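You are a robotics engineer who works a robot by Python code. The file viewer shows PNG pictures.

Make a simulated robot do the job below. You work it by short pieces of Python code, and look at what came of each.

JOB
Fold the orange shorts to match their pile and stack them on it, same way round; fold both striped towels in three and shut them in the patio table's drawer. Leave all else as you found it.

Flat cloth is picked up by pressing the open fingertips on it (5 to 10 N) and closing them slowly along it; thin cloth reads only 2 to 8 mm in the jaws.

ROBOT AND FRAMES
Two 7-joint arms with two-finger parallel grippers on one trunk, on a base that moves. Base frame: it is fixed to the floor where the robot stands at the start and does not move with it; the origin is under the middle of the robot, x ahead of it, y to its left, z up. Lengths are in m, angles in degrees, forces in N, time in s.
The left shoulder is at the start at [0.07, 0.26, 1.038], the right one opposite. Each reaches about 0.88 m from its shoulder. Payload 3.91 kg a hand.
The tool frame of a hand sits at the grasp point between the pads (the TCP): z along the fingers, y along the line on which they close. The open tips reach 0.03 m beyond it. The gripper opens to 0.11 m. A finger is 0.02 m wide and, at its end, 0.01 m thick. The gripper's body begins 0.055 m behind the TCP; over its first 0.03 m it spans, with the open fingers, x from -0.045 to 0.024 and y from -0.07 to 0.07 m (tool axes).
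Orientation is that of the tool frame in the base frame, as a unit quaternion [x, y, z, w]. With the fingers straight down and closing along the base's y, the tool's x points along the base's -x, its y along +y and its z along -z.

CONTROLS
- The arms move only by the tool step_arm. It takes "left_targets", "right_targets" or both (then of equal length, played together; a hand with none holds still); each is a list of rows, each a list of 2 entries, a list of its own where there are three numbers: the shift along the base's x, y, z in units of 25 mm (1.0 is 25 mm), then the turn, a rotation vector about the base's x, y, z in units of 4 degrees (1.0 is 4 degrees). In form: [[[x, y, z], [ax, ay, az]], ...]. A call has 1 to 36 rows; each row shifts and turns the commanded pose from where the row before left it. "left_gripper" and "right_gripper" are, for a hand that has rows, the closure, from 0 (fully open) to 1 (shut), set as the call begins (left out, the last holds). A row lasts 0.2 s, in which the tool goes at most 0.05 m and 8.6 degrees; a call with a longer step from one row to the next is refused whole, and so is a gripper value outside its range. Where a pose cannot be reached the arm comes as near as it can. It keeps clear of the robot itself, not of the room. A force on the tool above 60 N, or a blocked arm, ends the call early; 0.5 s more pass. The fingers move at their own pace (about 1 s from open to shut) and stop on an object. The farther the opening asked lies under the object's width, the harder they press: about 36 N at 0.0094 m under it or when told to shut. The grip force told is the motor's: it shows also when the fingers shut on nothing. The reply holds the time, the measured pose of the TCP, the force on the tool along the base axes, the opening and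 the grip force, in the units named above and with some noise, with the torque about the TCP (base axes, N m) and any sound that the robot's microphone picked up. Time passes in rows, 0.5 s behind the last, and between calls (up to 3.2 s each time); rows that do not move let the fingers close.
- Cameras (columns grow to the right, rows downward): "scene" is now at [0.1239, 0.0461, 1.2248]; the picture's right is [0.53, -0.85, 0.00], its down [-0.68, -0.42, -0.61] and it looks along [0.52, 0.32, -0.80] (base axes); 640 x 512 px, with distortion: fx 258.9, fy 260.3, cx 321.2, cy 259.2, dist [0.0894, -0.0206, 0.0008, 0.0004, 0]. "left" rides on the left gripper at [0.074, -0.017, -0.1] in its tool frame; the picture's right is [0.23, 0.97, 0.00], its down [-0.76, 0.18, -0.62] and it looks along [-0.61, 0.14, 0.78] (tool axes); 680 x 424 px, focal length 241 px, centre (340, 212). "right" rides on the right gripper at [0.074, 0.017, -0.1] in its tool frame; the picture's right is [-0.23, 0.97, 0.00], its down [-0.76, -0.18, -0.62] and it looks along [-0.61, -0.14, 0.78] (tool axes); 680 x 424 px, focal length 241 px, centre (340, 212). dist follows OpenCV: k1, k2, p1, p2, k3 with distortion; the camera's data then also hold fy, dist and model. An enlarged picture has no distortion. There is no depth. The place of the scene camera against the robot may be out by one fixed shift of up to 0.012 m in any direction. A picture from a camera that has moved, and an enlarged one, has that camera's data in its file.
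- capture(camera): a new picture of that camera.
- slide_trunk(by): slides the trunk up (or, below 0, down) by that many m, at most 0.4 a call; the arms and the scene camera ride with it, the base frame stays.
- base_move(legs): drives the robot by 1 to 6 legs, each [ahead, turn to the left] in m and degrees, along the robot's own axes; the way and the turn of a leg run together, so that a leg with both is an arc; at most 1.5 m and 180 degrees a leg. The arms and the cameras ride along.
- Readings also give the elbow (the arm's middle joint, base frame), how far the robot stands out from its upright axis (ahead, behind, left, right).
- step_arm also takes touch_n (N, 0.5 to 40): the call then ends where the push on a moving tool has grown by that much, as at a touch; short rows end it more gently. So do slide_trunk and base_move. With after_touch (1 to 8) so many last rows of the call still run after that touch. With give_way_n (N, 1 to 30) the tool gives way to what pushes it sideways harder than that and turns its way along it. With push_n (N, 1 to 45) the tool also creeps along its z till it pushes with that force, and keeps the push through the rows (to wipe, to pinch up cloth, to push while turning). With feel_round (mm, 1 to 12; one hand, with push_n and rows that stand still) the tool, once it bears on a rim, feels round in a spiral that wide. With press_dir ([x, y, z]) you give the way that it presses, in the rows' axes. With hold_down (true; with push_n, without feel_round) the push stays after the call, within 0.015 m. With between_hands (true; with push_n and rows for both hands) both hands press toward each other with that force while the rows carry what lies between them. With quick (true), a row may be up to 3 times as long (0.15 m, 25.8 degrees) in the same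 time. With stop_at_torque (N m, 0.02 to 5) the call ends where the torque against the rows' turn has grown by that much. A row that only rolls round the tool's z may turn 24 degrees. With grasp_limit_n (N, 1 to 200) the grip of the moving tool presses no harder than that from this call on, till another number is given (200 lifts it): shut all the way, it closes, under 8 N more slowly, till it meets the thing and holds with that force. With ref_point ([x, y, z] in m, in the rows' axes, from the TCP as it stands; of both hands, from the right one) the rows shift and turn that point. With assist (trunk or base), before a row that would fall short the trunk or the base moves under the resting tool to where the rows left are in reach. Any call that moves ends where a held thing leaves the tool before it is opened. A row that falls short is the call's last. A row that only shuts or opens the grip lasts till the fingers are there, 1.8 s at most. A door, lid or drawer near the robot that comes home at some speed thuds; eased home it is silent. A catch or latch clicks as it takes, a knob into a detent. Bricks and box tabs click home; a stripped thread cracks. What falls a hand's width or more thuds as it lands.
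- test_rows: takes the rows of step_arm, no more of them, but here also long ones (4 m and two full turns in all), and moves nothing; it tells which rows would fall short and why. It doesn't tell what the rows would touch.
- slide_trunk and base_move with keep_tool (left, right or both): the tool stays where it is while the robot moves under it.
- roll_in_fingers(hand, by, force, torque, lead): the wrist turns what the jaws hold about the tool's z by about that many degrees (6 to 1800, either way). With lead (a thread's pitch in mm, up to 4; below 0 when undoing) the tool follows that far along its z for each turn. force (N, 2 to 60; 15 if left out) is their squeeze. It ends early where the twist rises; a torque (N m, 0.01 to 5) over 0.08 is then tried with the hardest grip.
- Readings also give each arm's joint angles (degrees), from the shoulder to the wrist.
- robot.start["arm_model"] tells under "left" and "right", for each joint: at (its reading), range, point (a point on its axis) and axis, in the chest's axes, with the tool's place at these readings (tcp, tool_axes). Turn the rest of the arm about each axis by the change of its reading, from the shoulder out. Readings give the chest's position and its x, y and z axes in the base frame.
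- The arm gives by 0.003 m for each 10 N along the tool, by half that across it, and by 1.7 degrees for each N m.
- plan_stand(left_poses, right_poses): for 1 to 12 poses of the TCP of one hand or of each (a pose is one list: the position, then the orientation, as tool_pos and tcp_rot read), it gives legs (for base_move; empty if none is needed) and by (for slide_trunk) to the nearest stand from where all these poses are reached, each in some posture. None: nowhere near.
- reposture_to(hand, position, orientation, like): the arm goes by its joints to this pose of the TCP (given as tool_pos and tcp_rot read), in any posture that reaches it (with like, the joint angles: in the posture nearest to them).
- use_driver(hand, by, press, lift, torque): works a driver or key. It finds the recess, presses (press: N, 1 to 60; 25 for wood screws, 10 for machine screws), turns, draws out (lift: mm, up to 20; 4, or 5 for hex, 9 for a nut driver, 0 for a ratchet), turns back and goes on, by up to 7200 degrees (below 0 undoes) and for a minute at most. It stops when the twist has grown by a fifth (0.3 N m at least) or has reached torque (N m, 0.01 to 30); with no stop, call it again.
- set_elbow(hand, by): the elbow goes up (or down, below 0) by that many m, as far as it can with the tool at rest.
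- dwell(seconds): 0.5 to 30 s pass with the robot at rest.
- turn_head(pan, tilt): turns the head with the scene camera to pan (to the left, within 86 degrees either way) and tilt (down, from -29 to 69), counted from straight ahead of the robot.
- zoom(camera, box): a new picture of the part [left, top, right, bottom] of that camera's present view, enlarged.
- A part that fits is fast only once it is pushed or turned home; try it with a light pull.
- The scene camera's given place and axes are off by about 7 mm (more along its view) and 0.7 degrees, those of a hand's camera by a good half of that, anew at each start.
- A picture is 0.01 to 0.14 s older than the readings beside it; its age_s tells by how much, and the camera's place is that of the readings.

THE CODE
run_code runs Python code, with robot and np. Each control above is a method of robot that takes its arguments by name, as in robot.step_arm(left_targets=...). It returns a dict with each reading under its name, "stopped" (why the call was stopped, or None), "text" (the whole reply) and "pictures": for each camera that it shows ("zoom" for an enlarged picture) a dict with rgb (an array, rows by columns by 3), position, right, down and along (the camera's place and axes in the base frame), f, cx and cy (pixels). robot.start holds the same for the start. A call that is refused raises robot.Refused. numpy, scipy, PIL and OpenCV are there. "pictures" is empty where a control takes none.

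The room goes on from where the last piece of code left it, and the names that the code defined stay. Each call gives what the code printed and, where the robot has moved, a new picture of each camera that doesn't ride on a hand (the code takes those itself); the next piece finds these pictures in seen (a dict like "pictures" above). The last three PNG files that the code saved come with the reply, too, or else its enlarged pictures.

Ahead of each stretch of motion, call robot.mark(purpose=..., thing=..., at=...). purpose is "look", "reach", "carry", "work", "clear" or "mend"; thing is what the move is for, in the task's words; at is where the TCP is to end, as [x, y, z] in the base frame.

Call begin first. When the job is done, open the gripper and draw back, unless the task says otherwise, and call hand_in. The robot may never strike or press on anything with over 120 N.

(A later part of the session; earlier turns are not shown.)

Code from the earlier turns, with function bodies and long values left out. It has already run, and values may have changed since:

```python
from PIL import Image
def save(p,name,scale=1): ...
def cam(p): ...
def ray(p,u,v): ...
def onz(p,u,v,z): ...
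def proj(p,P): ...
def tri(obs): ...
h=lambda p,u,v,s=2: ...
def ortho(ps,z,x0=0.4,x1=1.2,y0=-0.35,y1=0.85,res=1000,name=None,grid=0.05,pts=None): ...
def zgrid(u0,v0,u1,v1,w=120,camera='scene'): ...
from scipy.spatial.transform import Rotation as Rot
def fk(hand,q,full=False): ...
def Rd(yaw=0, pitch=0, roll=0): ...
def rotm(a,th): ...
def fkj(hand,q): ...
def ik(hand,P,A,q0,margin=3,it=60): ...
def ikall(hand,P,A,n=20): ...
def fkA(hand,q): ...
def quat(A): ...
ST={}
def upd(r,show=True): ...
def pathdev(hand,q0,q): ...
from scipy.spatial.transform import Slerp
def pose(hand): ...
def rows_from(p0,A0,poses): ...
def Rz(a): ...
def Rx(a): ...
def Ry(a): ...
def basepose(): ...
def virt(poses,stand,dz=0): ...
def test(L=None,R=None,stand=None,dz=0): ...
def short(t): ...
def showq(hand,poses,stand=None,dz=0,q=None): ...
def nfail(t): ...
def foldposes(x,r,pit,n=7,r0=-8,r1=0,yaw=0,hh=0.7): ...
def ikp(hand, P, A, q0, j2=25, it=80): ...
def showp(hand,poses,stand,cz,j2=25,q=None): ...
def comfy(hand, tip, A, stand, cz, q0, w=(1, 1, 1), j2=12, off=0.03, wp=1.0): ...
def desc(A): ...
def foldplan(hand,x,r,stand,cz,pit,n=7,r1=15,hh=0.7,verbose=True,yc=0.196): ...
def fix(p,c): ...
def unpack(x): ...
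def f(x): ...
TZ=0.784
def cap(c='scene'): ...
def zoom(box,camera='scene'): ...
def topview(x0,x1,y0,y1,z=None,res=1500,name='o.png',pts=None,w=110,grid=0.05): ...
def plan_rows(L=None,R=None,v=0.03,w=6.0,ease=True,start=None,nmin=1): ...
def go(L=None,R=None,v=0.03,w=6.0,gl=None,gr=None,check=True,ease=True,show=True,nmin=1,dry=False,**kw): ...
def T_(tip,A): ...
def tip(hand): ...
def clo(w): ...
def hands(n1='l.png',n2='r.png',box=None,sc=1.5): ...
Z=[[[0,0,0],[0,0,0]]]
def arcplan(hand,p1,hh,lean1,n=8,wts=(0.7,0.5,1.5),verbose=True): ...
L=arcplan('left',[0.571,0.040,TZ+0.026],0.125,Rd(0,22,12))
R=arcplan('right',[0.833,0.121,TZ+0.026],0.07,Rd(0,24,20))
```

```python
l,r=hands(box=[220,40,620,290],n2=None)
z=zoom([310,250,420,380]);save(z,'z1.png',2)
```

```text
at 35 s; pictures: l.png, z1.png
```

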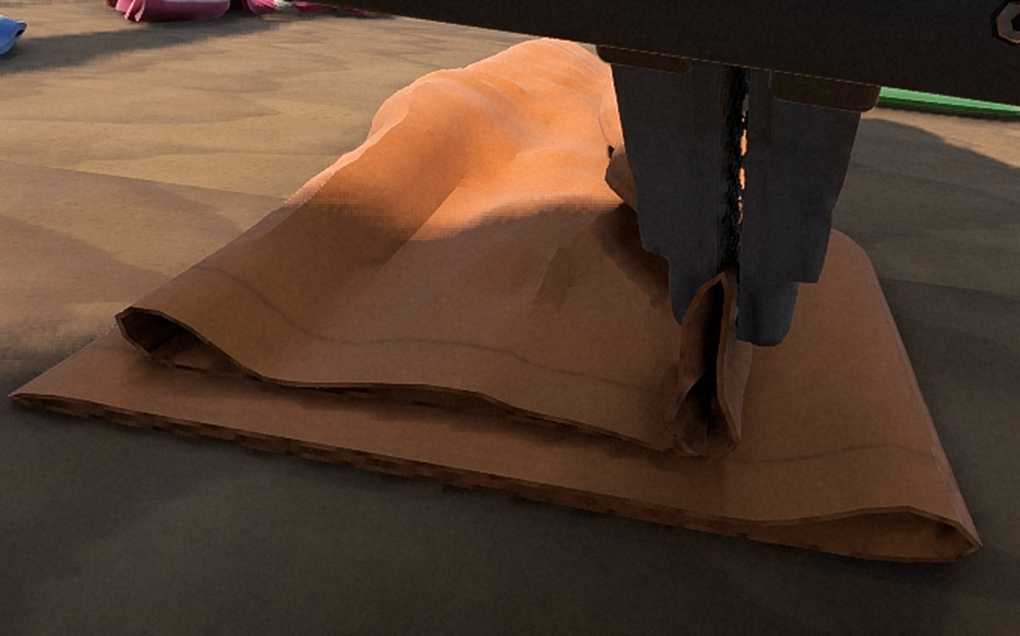

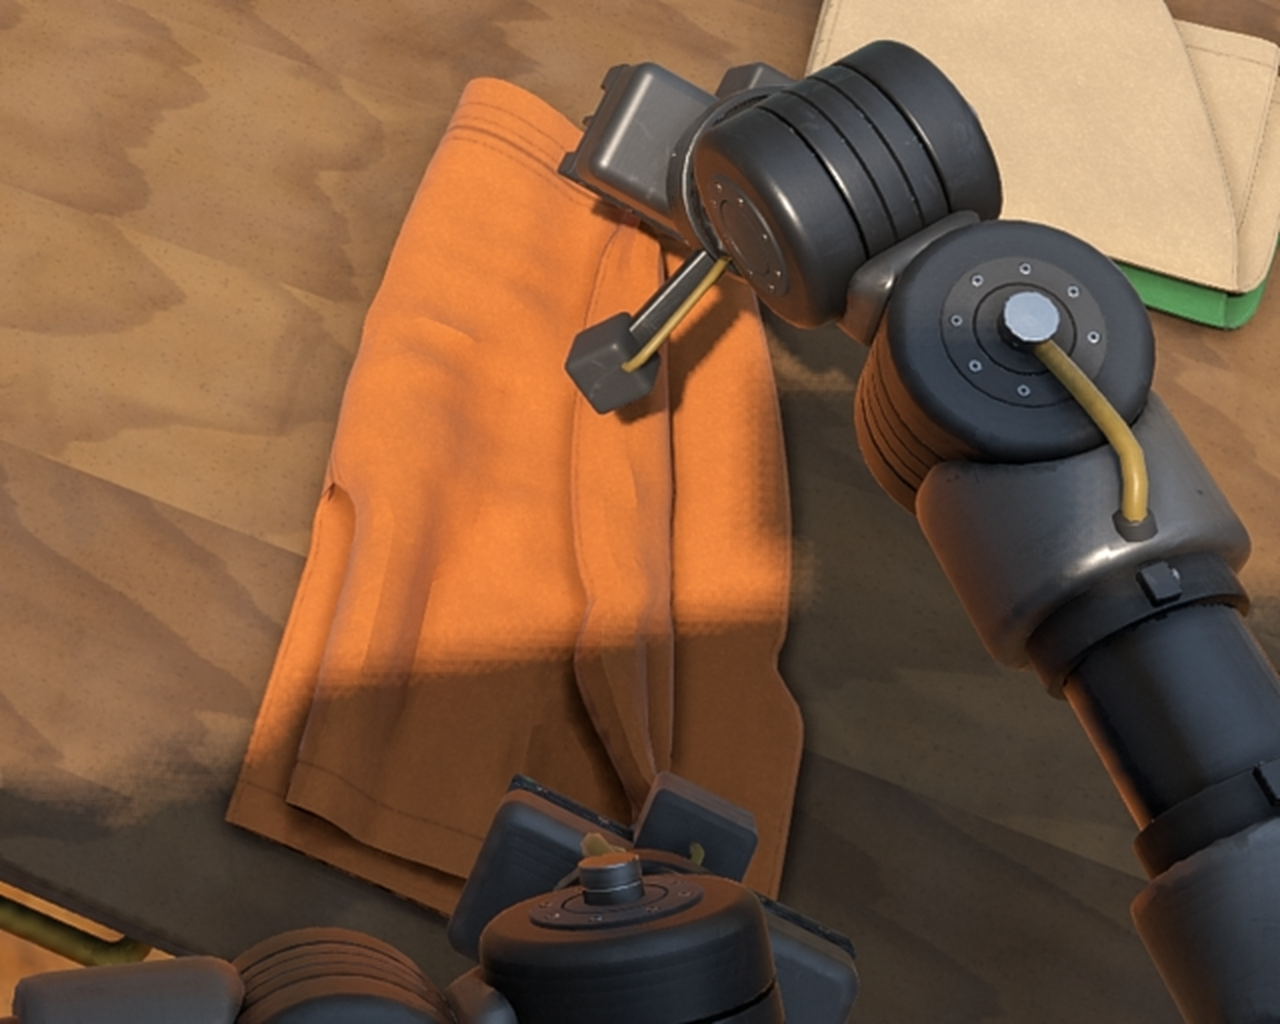

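```python
AL=pose('left')[1];AR=pose('right')[1]
L1=[T_([0.566,0.028,TZ+0.020],AL)];R1=[T_([0.834,0.110,TZ+0.021],AR)]
L2=[T_([0.566,0.010,TZ+0.020],AL),T_([0.566,-0.022,TZ+0.022],AL),T_([0.566,-0.03,TZ+0.05],AL)]
R2=[T_([0.834,0.092,TZ+0.021],AR),T_([0.834,0.060,TZ+0.025],AR),T_([0.83,0.052,TZ+0.055],AR)]
go(L1+L2,R1+R2,v=0.01,dry=True)
```

```text
12 rows: left : row 2, 3, 4, 5, 6, 7, 8 (row 2: the arm would meet the robot's body; short by 0.005 m and 0.0 degrees; no clear posture reaches the last pose from here; it does with the tool turned by [-26.0, 3.0, -14.0] degrees about the base axes)
at 35 s; pictures: scene
```

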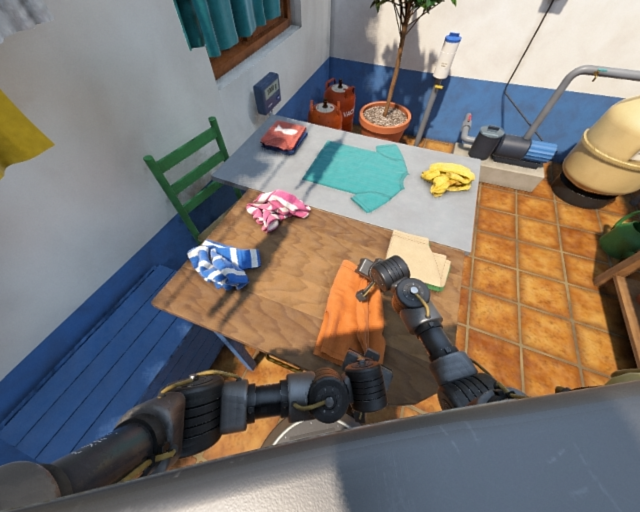

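```python
def swing(A,a): return Rx(-a)@A
L1=[T_([0.567,0.028,TZ+0.020],swing(AL,4))]
L2=[T_([0.567,0.010,TZ+0.021],swing(AL,9)),T_([0.567,-0.022,TZ+0.025],swing(AL,18)),T_([0.57,-0.025,TZ+0.055],swing(AL,19))]
t=go(L1+L2,R1+R2,v=0.01,dry=True)
if 'every row' in t:
    robot.mark(purpose='work',thing='orange shorts',at=L1[-1][0].tolist())
    go(L1,R1,v=0.008,show=False)
    robot.mark(purpose='clear',thing='orange shorts',at=L2[-1][0].tolist())
    go(L2,R2,v=0.01,gl=clo(0.035),gr=clo(0.035),ease=False)
    l,r=hands()
    topview(0.48,0.92,-0.1,0.5,res=2000,z=0.795);
```

```text
12 rows: every row is in reach
t=39.0 stop=None
 L [0.5551, -0.0163, 0.8639] F=[0.8, 0.9, 0.5] op=0.0346 gf=0.0 q=[22, -6, -88, 88, -10, -64, 73]
 R [0.8171, 0.0432, 0.8648] F=[0.2, 0.1, -0.3] op=0.0349 gf=0.0 q=[1, 6, 8, 100, -29, -66, 60]
  left joints allow a turn about the tool's z of: [110.0, 0.0] | right joints allow a turn about the tool's z of: [50.0, -340.0]
at 39 s; pictures: scene, l.png, r.png, o.png
```

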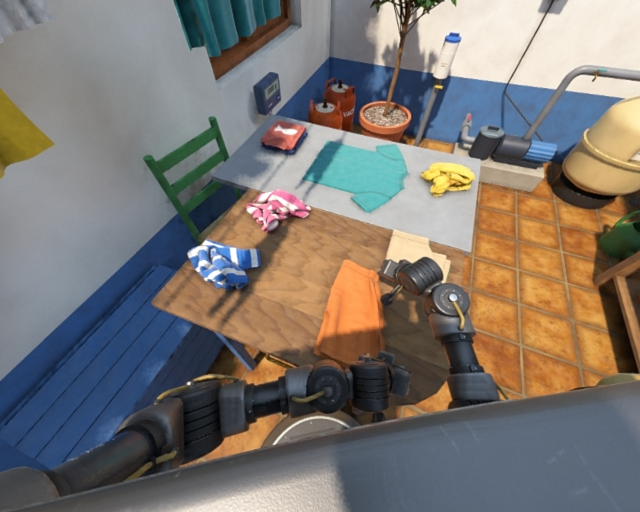

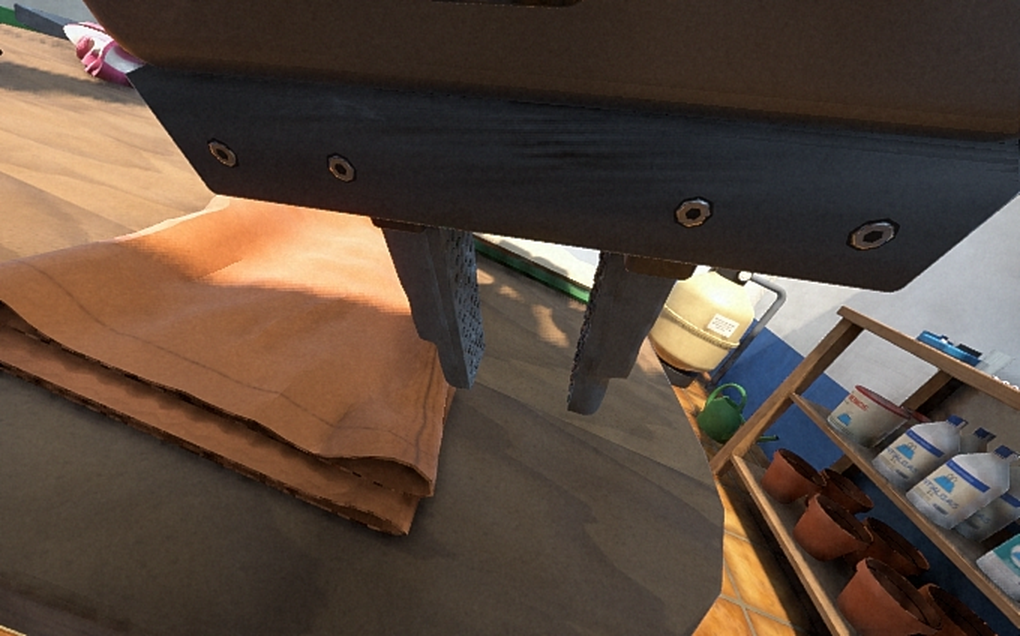

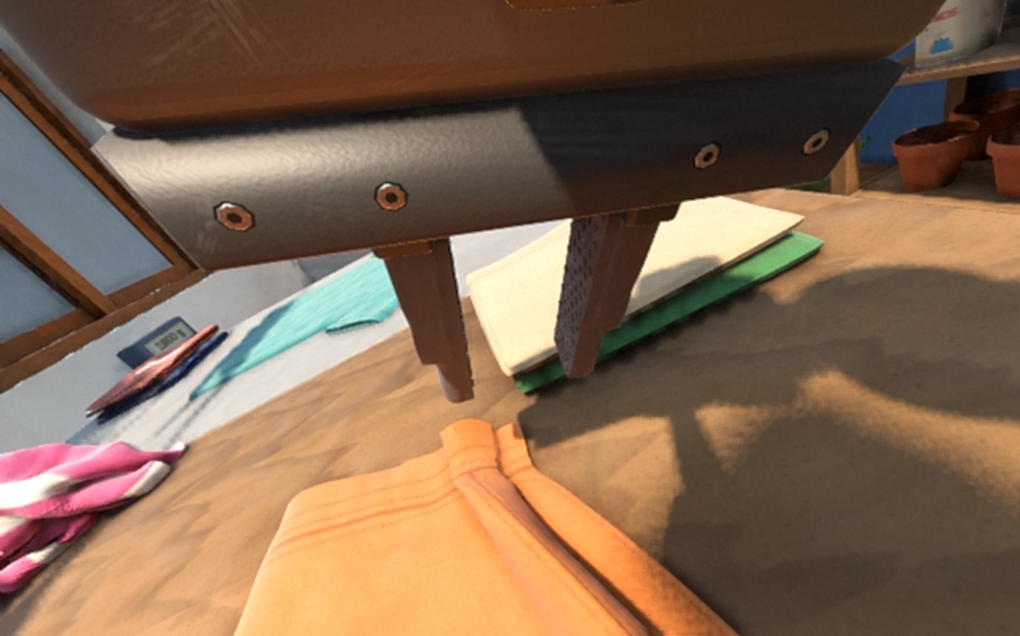

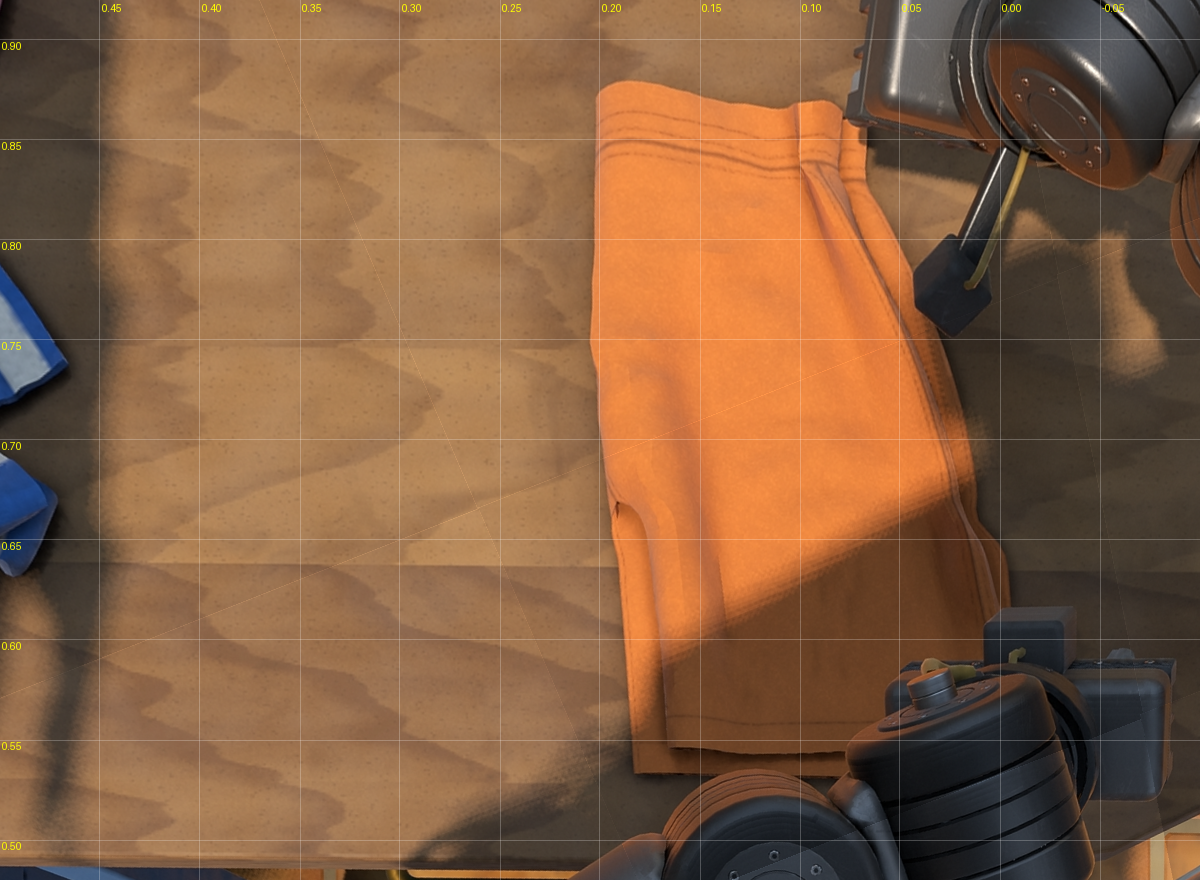

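```python
l,r=hands(n1=None,box=[270,50,450,162])
z=zoom([345,252,405,300]);save(z,'z1.png',1.5)
```

```text
at 39 s; pictures: r.png, z1.png
```

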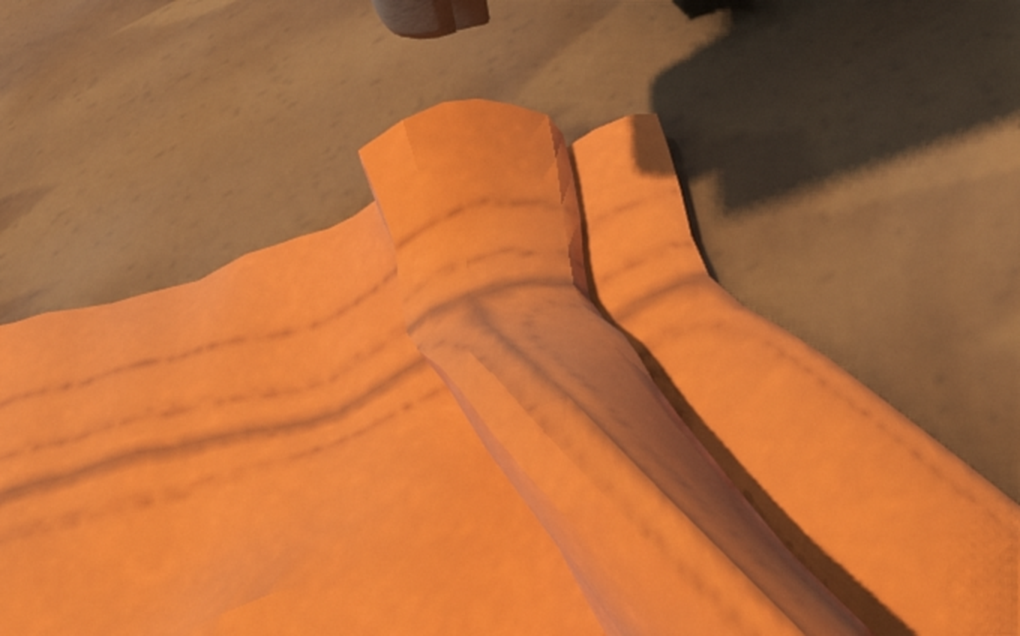

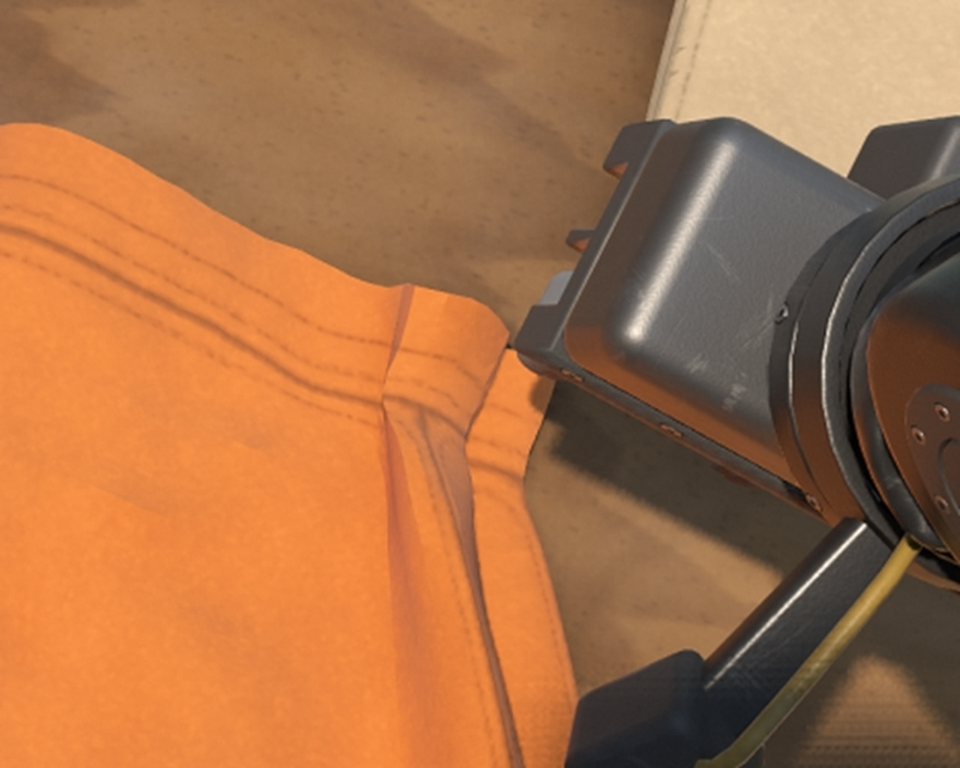

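```python
hz=lambda p,u,v,s=1.5,flip=False:(p,)+(((p['rgb'].shape[1]-1-((u+.5)/s-.5)),(p['rgb'].shape[0]-1-((v+.5)/s-.5))) if flip else ((u+.5)/s-.5,(v+.5)/s-.5))
print(tri([hz(r,360,152,flip=True),hz(z,410,285)]),tri([hz(r,408,333,flip=True),hz(z,384,402)]))
c,hd=basepose();st2=(c[0],c[1],0.0)
for cz in (c[2],1.34):
  print(cz)
  for hand,yw,ys in(('left',-90,(0.172,0.035)),('right',90,(0.045,-0.095))):
    q=np.array([10,0,-20,90,0,-90,-70.])
    for t_,pit in(([0.685,ys[0],TZ+0.05],0),([0.685,ys[0],TZ],0),([0.70,ys[0],TZ+0.2],35),([1.03,ys[1],TZ+0.22],50),([0.96,ys[1],TZ+0.13],48),([0.885,ys[1],TZ+0.045],45)):
        q,p,A,e=comfy(hand,t_,Rd(yw,pit),st2,cz,q,w=(3,1,3));print('  ',hand[0],t_,q.round(0),round(e,3),desc(A))
```

```text
(array([0.8573, 0.1016, 0.8108]), [0.0001, 0.0001]) (array([0.8304, 0.0993, 0.8051]), [0.0002, 0.0002])
1.3773
   l [0.685, 0.172, 0.8340000000000001] [   9.   -4.  -18.   94.    7. -101.  -79.] 0.0 lean x   2 y  -3 yaw  -90 ytilt   2
   l [0.685, 0.172, 0.784] [ 11.  -2. -21.  84.   4. -95. -73.] 0.0 lean x   0 y   1 yaw  -90 ytilt   0
   l [0.7, 0.172, 0.984] [ 12.  15. -36. 126. -13. -98. -39.] 0.0 lean x  35 y  -1 yaw  -90 ytilt  35
   l [1.03, 0.035, 1.004] [ 62.  -4. -69.  42. -16. -47.  -9.] 0.0 lean x  50 y  -3 yaw  -90 ytilt  50
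   l [0.96, 0.035, 0.914] [ 54.  -1. -78.  51.  -9. -52.  -5.] 0.0 lean x  48 y  -1 yaw  -90 ytilt  48
   l [0.885, 0.035, 0.8290000000000001] [ 47.   0. -86.  54.  -3. -53.  -2.] 0.0 lean x  45 y  -1 yaw  -90 ytilt  45
   r [0.685, 0.045, 0.8340000000000001] [ 19. -10. -41.  79.  17. -99. -65.] 0.0 lean x   2 y  -2 yaw   90 ytilt  -2
   r [0.685, 0.045, 0.784] [ 47.  -2. -73.  56. -72. -43.  43.] 0.0 lean x   0 y   2 yaw   90 ytilt  -0
   r [0.7, 0.045, 0.984] [  84.   -4. -114.  111.  -80.  -48.  117.] 0.0 lean x  34 y   7 yaw   90 ytilt -35
   r [1.03, -0.095, 1.004] [  83.   10. -119.   59.  -28.  -30.   46.] 0.0 lean x  50 y   1 yaw   90 ytilt -50
   r [0.96, -0.095, 0.914] [  75.   12. -121.   67.  -22.  -40.   47.] 0.0 lean x  48 y   0 yaw   90 ytilt -48
   r [0.885, -0.095, 0.8290000000000001] [  67.   13. -124.   70.  -16.  -46.   46.] 0.0 lean x  45 y   0 yaw   90 ytilt -45
1.34
   l [0.685, 0.172, 0.8340000000000001] [   8.   -4.  -15.  102.    8. -104.  -82.] 0.001 lean x   5 y  -6 yaw  -90 ytilt   5
   l [0.685, 0.172, 0.784] [  10.   -3.  -20.   91.    9. -100.  -79.] 0.0 lean x   1 y  -1 yaw  -90 ytilt   1
   l [0.7, 0.172, 0.984] [  10.   12.  -32.  131.    1. -100.  -58.] 0.0 lean x  36 y  -6 yaw  -90 ytilt  36
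   l [1.03, 0.035, 1.004] [ 62.  -4. -61.  48. -16. -54. -16.] 0.0 lean x  50 y  -1 yaw  -90 ytilt  50
   l [0.96, 0.035, 0.914] [ 54.   1. -72.  58. -12. -58.  -8.] 0.0 lean x  48 y  -1 yaw  -90 ytilt  48
   l [0.885, 0.035, 0.8290000000000001] [ 47.   3. -82.  63.  -5. -59.  -4.] 0.0 lean x  45 y  -1 yaw  -90 ytilt  45
   r [0.685, 0.045, 0.8340000000000001] [  17.   -9.  -39.   88.   25. -102.  -74.] 0.001 lean x   4 y   5 yaw   90 ytilt  -3
   r [0.685, 0.045, 0.784] [ 18. -10. -40.  76.  10. -97. -59.] 0.0 lean x   2 y  -3 yaw   90 ytilt  -2
   r [0.7, 0.045, 0.984] [  26.    8.  -58.  120.    5. -100.  -36.] 0.0 lean x  35 y  10 yaw   90 ytilt -36
   r [1.03, -0.095, 1.004] [ 50.   9. -42.  65. -13. -59. -37.] 0.0 lean x  50 y  -0 yaw   90 ytilt -50
   r [0.96, -0.095, 0.914] [ 38.  12. -46.  74.  -2. -59. -41.] 0.0 lean x  48 y  -0 yaw   90 ytilt -48
   r [0.885, -0.095, 0.8290000000000001] [ 27.  13. -49.  78.   9. -56. -47.] 0.0 lean x  45 y   0 yaw   90 ytilt -45
at 39 s; pictures: none, as the robot has not moved
```

```python
A2=Rd(0,24,10)
Lh=[T_([0.57,0.03,TZ+0.10],Rd(-10,30,-5)),T_([0.56,0.2,TZ+0.10],Rd(-35,18,3)),T_([0.55,0.37,TZ+0.07],Rz(31)@Rd(-90,4,0))]
Rs=[T_([0.84,0.11,TZ+0.06],Rd(0,25,14)),T_([0.845,0.143,TZ+0.04],A2),T_([0.845,0.143,TZ+0.017],A2)]
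Rs2=[T_([0.845,0.12,TZ+0.017],A2),T_([0.845,0.097,TZ+0.022],A2),T_([0.843,0.083,TZ+0.034],A2),T_([0.835,0.078,TZ+0.07],A2)]
go(Lh,Rs,dry=True)
go(R=Rs+Rs2,dry=True,v=0.012)
```

```text
18 rows: every row is in reach
23 rows: every row is in reach
at 39 s; pictures: scene
```

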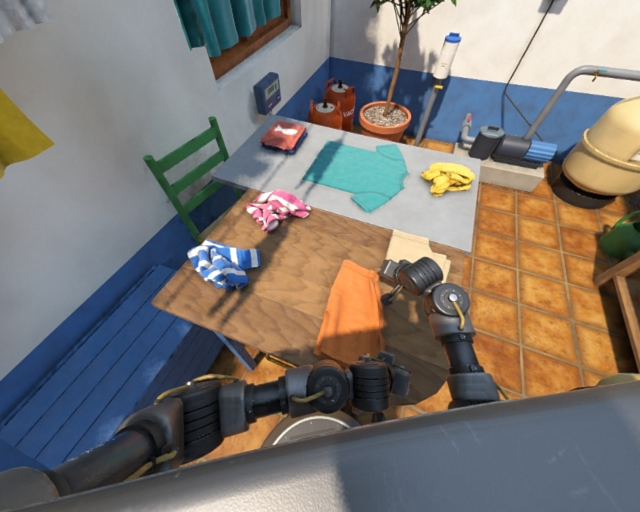

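```python
robot.mark(purpose='work',thing='orange shorts',at=Rs[-1][0].tolist())
go(Lh,Rs,gl=clo(0.06))
go(R=Rs2,v=0.011)
l,r=hands(n1=None,box=[200,20,520,220])
topview(0.48,0.92,-0.1,0.5,res=2000,z=0.795);
```

```text
t=44.0 stop=None
 L [0.5483, 0.3694, 0.8836] F=[-0.2, 0.0, 0.2] op=0.0596 gf=0.0 q=[75, 13, -117, 95, -60, -21, 81]
 R [0.8333, 0.1388, 0.8284] F=[0.0, 0.4, 0.0] op=0.0349 gf=0.0 q=[16, 11, -22, 80, -5, -69, 61]
  left joints allow a turn about the tool's z of: [260.0, -100.0] | right joints allow a turn about the tool's z of: [90.0, -360.0]
t=46.8 stop=None
 L [0.5483, 0.3692, 0.8837] F=[-0.2, -0.3, 0.2] op=0.0596 gf=0.0 q=[75, 13, -117, 95, -60, -21, 81]
 R [0.8225, 0.0724, 0.8808] F=[0.1, 0.2, -0.3] op=0.0349 gf=0.1 q=[7, 10, -6, 98, -17, -79, 58]
  right joints allow a turn about the tool's z of: [150.0, -360.0]
at 47 s; pictures: scene, r.png, o.png
```

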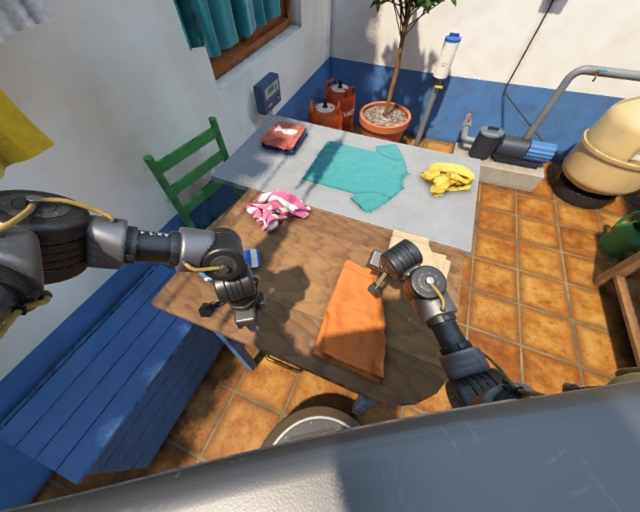

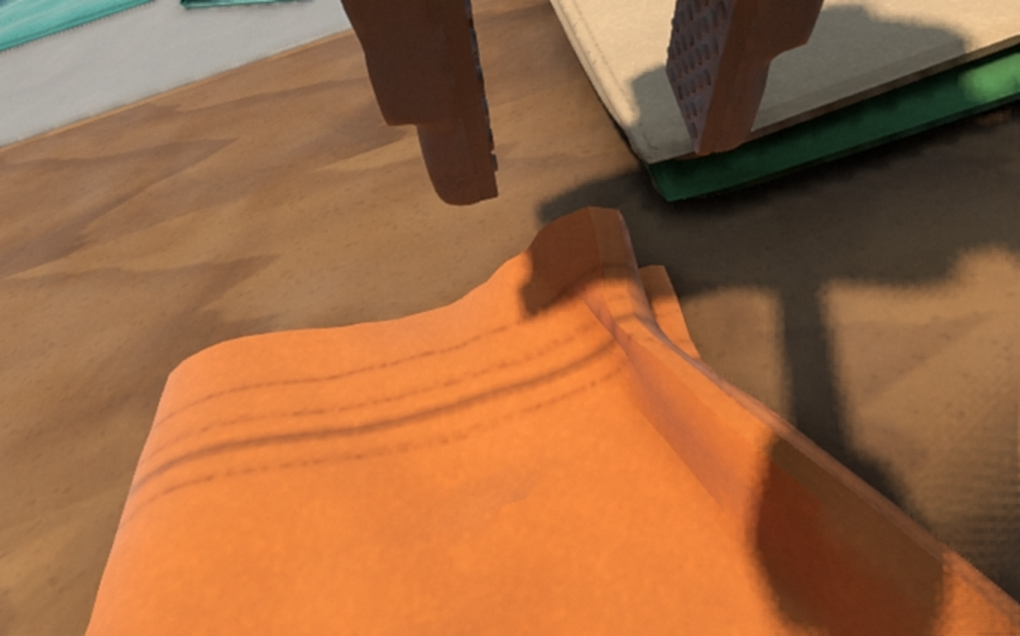

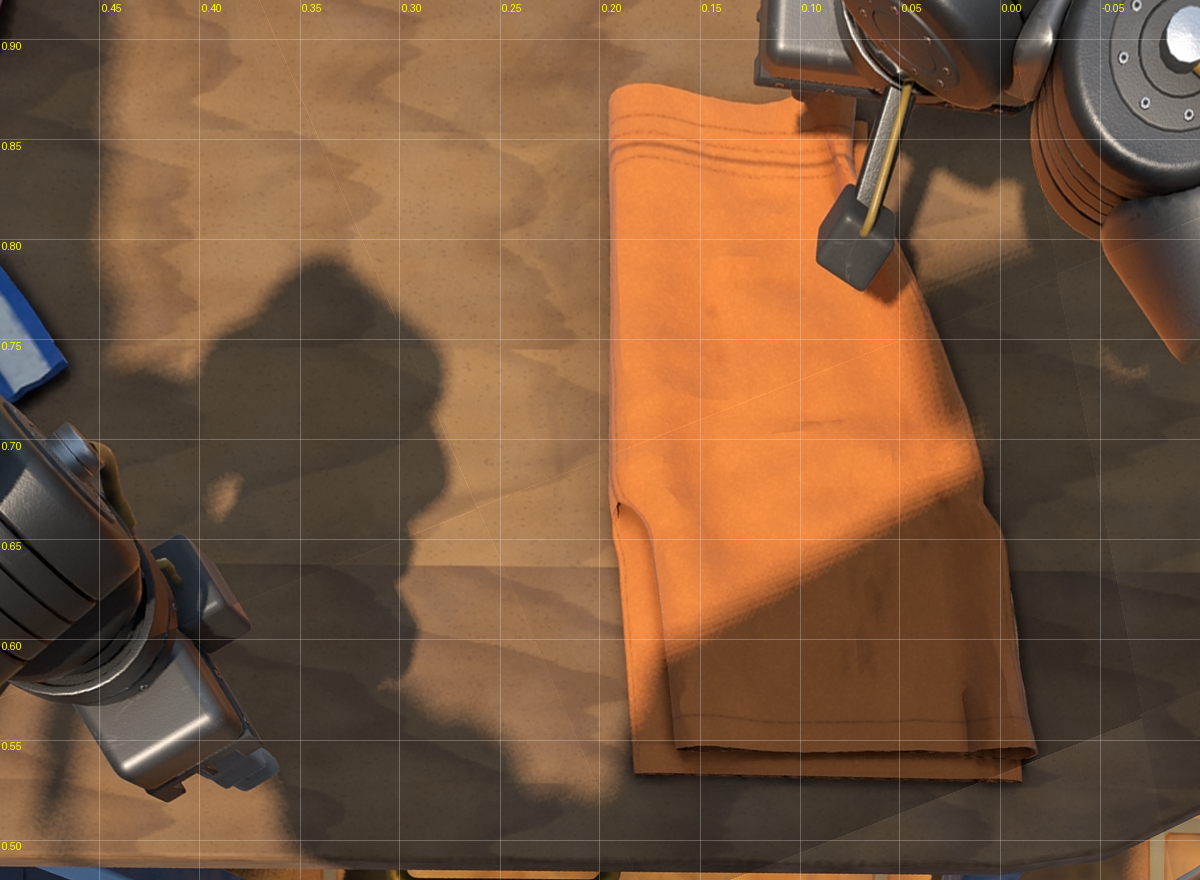

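```python
robot.mark(purpose='reach',thing='orange shorts',at=[0.69,0.165,0.85])
r=upd(robot.base_move(legs=[[0,-29]]));print(basepose())
upd(robot.turn_head(pan=0,tilt=55),False)
XL=0.69
def seq2(rl,rr,pe=45):
    L=[T_([XL,0.165,TZ+0.05],Rd(-90,0,rl)),T_([XL,0.165,TZ],Rd(-90,0,rl)),T_([XL+0.03,0.15,TZ+0.22],Rd(-90,25,rl)),T_([1.03,0.032,TZ+0.22],Rd(-90,pe,rl)),T_([0.96,0.032,TZ+0.13],Rd(-90,pe,rl)),T_([0.885,0.032,TZ+0.045],Rd(-90,pe,rl))]
    R=[T_([XL,0.04,TZ+0.05],Rd(90,0,rr)),T_([XL,0.04,TZ],Rd(90,0,rr)),T_([XL+0.03,0.025,TZ+0.22],Rd(90,25,rr)),T_([1.03,-0.093,TZ+0.22],Rd(90,pe,rr)),T_([0.96,-0.093,TZ+0.13],Rd(90,pe,rr)),T_([0.885,-0.093,TZ+0.045],Rd(90,pe,rr))]
    return L,R
for rl,rr in((0,0),(-10,0),(-10,10),(-15,5),(-20,0),(-20,-5)):
    print(rl,rr,short(test(*seq2(rl,rr))))
```

```text
t=49.2 stop=None
 L [0.6674, 0.1703, 0.8841] F=[-0.5, -0.1, 0.1] op=0.0596 gf=0.1 q=[75, 13, -117, 95, -60, -21, 81]
 R [0.7643, -0.2219, 0.8808] F=[0.2, -0.1, -0.1] op=0.0349 gf=0.1 q=[7, 10, -7, 98, -16, -79, 58]
(array([0.2252, 0.0393, 1.3775]), np.float64(1.9427481473964952))
0 0 every row is in reach
-10 0 every row is in reach
-10 10 every row is in reach
-15 5 every row is in reach
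-20 0 every row is in reach
-20 -5 every row is in reach
at 50 s; pictures: scene
```

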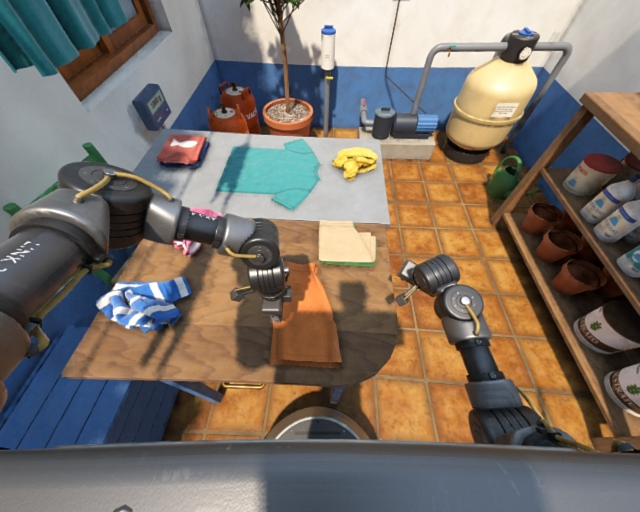

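```python
pile0=topview(0.8,1.12,-0.2,0.2,res=3000,z=0.808,name='pile.png',w=80,grid=0.02)
AL=Rd(-90,0,-6);AR=Rd(90,0,3)
robot.mark(purpose='reach',thing='orange shorts',at=[XL,0.04,TZ+0.07])
go(L=[T_([0.68,0.168,TZ+0.06],Rd(-90,1,-3)),T_([XL,0.165,TZ+0.04],AL)],R=[T_([0.72,-0.07,TZ+0.075],Rd(35,14,5)),T_([XL,0.04,TZ+0.04],AR)],gl=clo(0.06),gr=clo(0.06),w=7)
l,r=hands()
```

```text
t=57.6 stop=None
 L [0.6894, 0.1691, 0.8533] F=[0.3, -0.1, 0.2] op=0.0596 gf=0.1 q=[71, 15, -116, 85, -52, -13, 66]
 R [0.6904, 0.0385, 0.854] F=[0.1, -0.1, -0.3] op=0.0599 gf=0.0 q=[63, 2, -100, 71, -67, -21, 68]
  left joints allow a turn about the tool's z of: [250.0, -120.0] | right joints allow a turn about the tool's z of: [120.0, -270.0]
at 58 s; pictures: scene, pile.png, l.png, r.png
```

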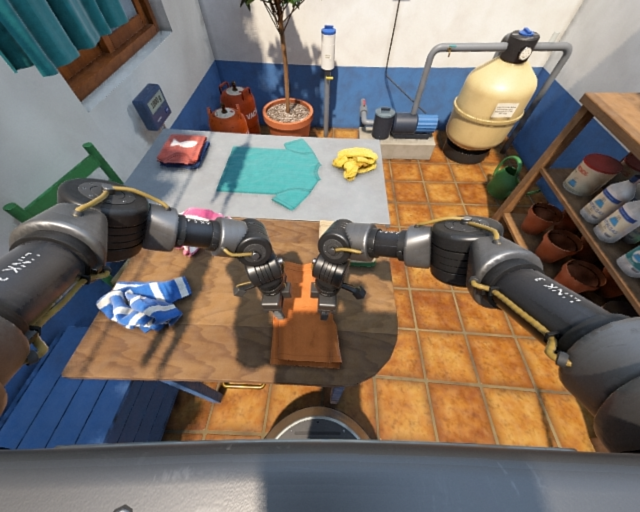

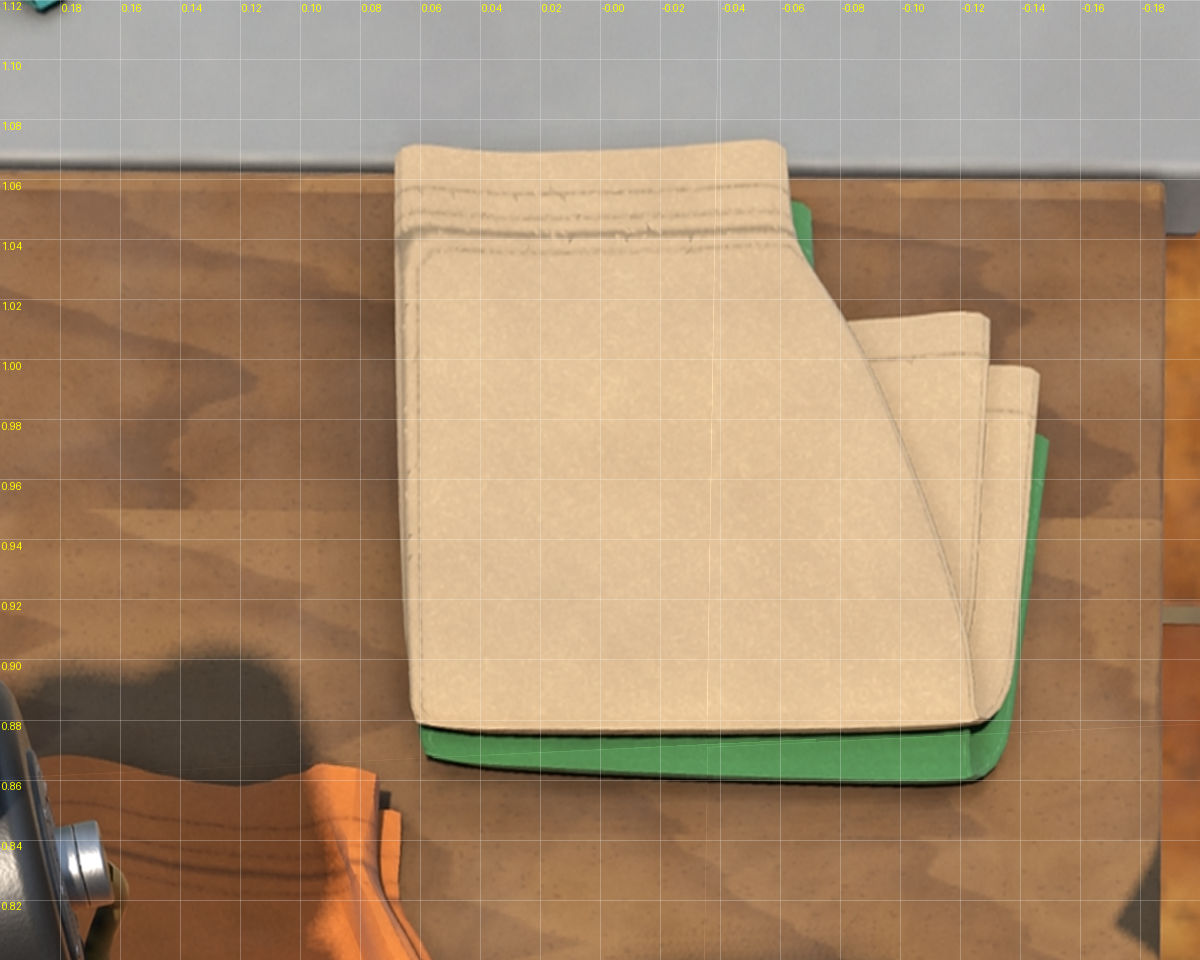

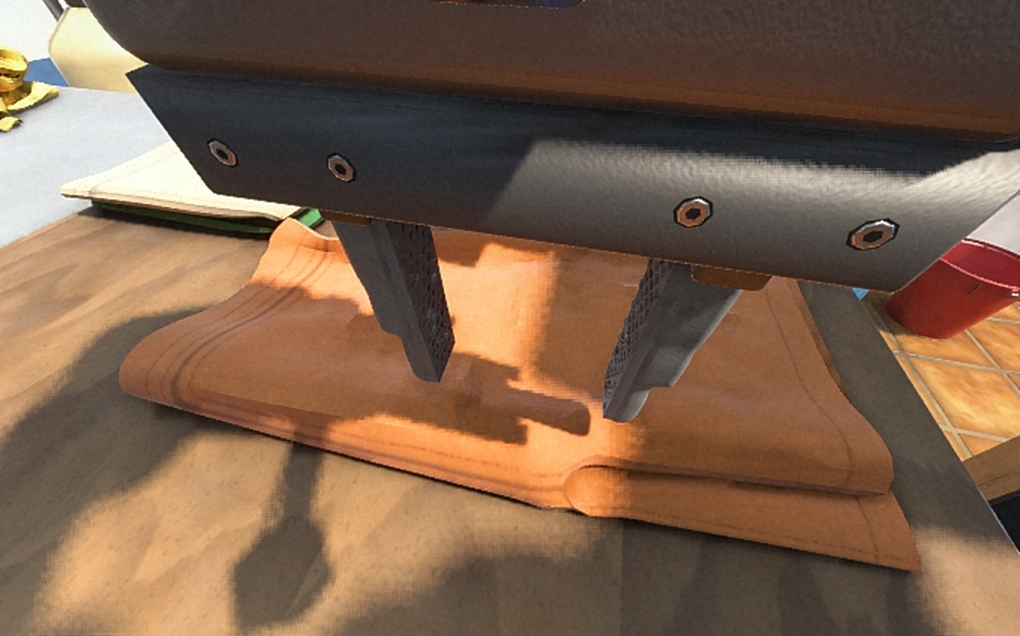

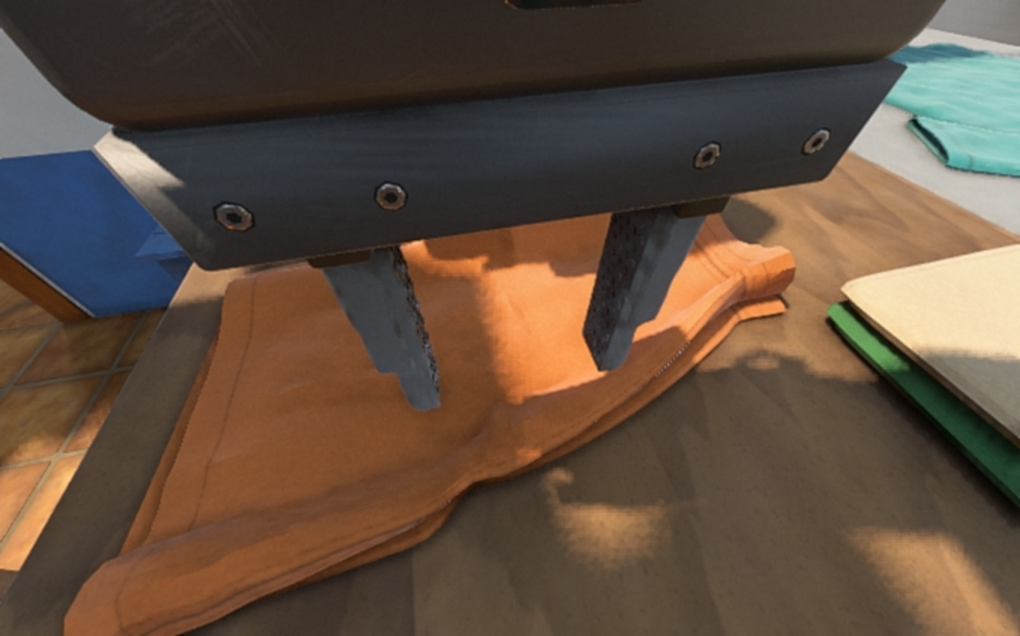

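```python
robot.mark(purpose='reach',thing='orange shorts',at=[XL,0.165,TZ+0.033])
go(L=[T_([XL,0.163,TZ+0.008],AL)],R=[T_([XL,0.041,TZ+0.008],AR)],v=0.012,touch_n=6,show=False)
r=upd(robot.step_arm(left_targets=Z*5,right_targets=Z*5,push_n=8,press_dir=[0,0,-1]))
print(tip('left'),tip('right'))
robot.mark(purpose='work',thing='orange shorts',at=[XL,0.165,TZ+0.033])
r=upd(robot.step_arm(left_targets=Z*6,right_targets=Z*6,left_gripper=1,right_gripper=1,grasp_limit_n=30,push_n=8,press_dir=[0,0,-1]))
print(tip('left'),tip('right'))
l,r=hands(box=[160,20,520,245])
```

```text
t=60.6 stop=None
 L [0.6908, 0.1661, 0.8152] F=[0.3, 0.9, 7.9] op=0.0596 gf=0.1 q=[67, 13, -117, 77, -48, -12, 61]
 R [0.6896, 0.0393, 0.8141] F=[0.8, -0.8, 8.0] op=0.0599 gf=0.1 q=[59, 0, -102, 62, -62, -21, 62]
  left joints allow a turn about the tool's z of: [250.0, -260.0] | right joints allow a turn about the tool's z of: [190.0, -260.0]
[0.6908 0.1628 0.7854] [0.6898 0.0407 0.7841]
t=63.9 stop=None
 L [0.6909, 0.1651, 0.8154] F=[1.2, -0.6, 7.6] op=0.007 gf=29.5 q=[67, 13, -117, 77, -48, -12, 61]
 R [0.6893, 0.0401, 0.8142] F=[-0.1, 0.1, 8.4] op=0.0065 gf=32.3 q=[59, 0, -102, 63, -62, -21, 62]
  left joints allow a turn about the tool's z of: [250.0, -260.0] | right joints allow a turn about the tool's z of: [190.0, -260.0]
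[0.6909 0.1618 0.7856] [0.6895 0.0417 0.7842]
at 65 s; pictures: scene, l.png, r.png
```

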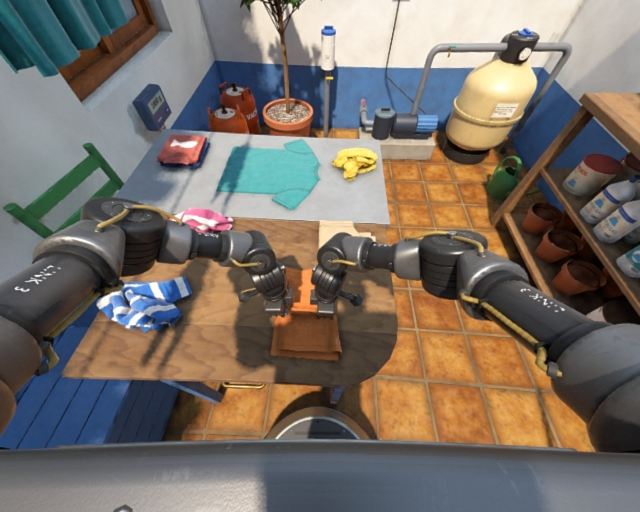

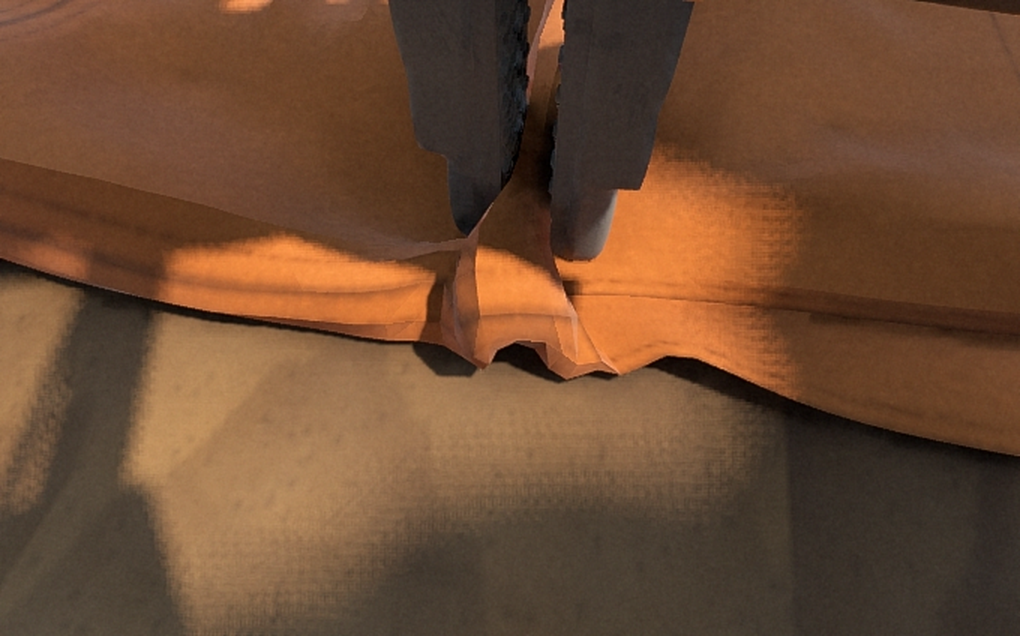

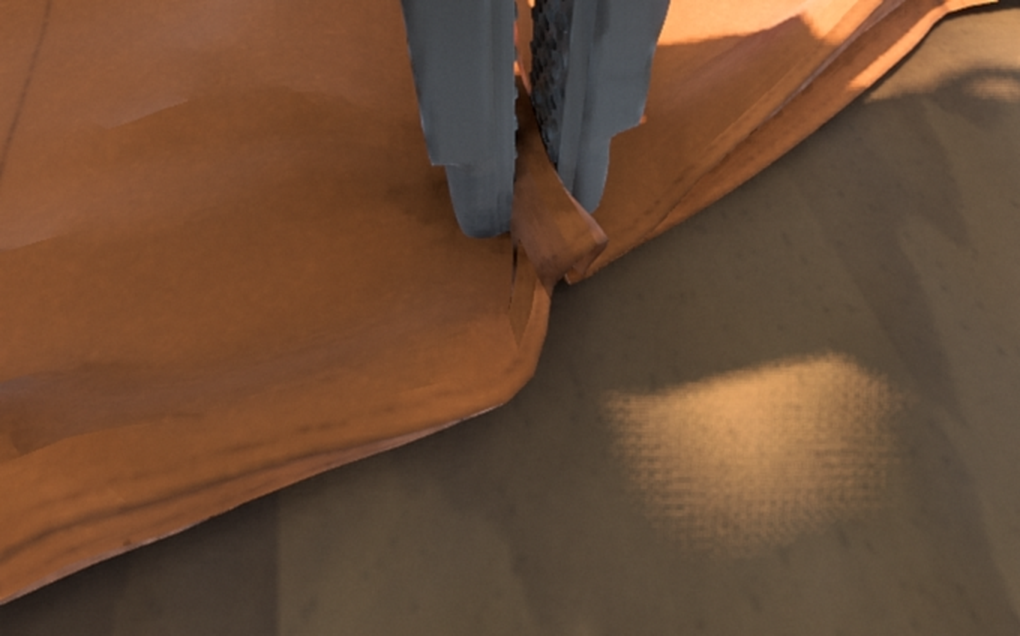

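```python
robot.mark(purpose='carry',thing='orange shorts',at=[0.71,0.16,TZ+0.23])
go(L=[T_([XL,0.163,TZ+0.06],AL),T_([XL+0.01,0.16,TZ+0.20],Rd(-90,12,-6))],R=[T_([XL,0.041,TZ+0.06],AR),T_([XL+0.01,0.038,TZ+0.20],Rd(90,12,3))],v=0.018)
l,r=hands()
z=zoom([245,260,385,390]);save(z,'z1.png',1.5)
```

```text
t=68.0 stop=None
 L [0.6939, 0.163, 1.0102] F=[0.0, -3.7, -0.4] op=0.007 gf=29.3 q=[87, 19, -110, 112, -65, -22, 88]
 R [0.6948, 0.0363, 1.0103] F=[-0.2, 4.0, -0.5] op=0.0065 gf=32.4 q=[88, 2, -110, 102, -70, -18, 100]
  left joints allow a turn about the tool's z of: [270.0, -80.0] | right joints allow a turn about the tool's z of: [70.0, -280.0]
at 69 s; pictures: scene, l.png, r.png, z1.png
```

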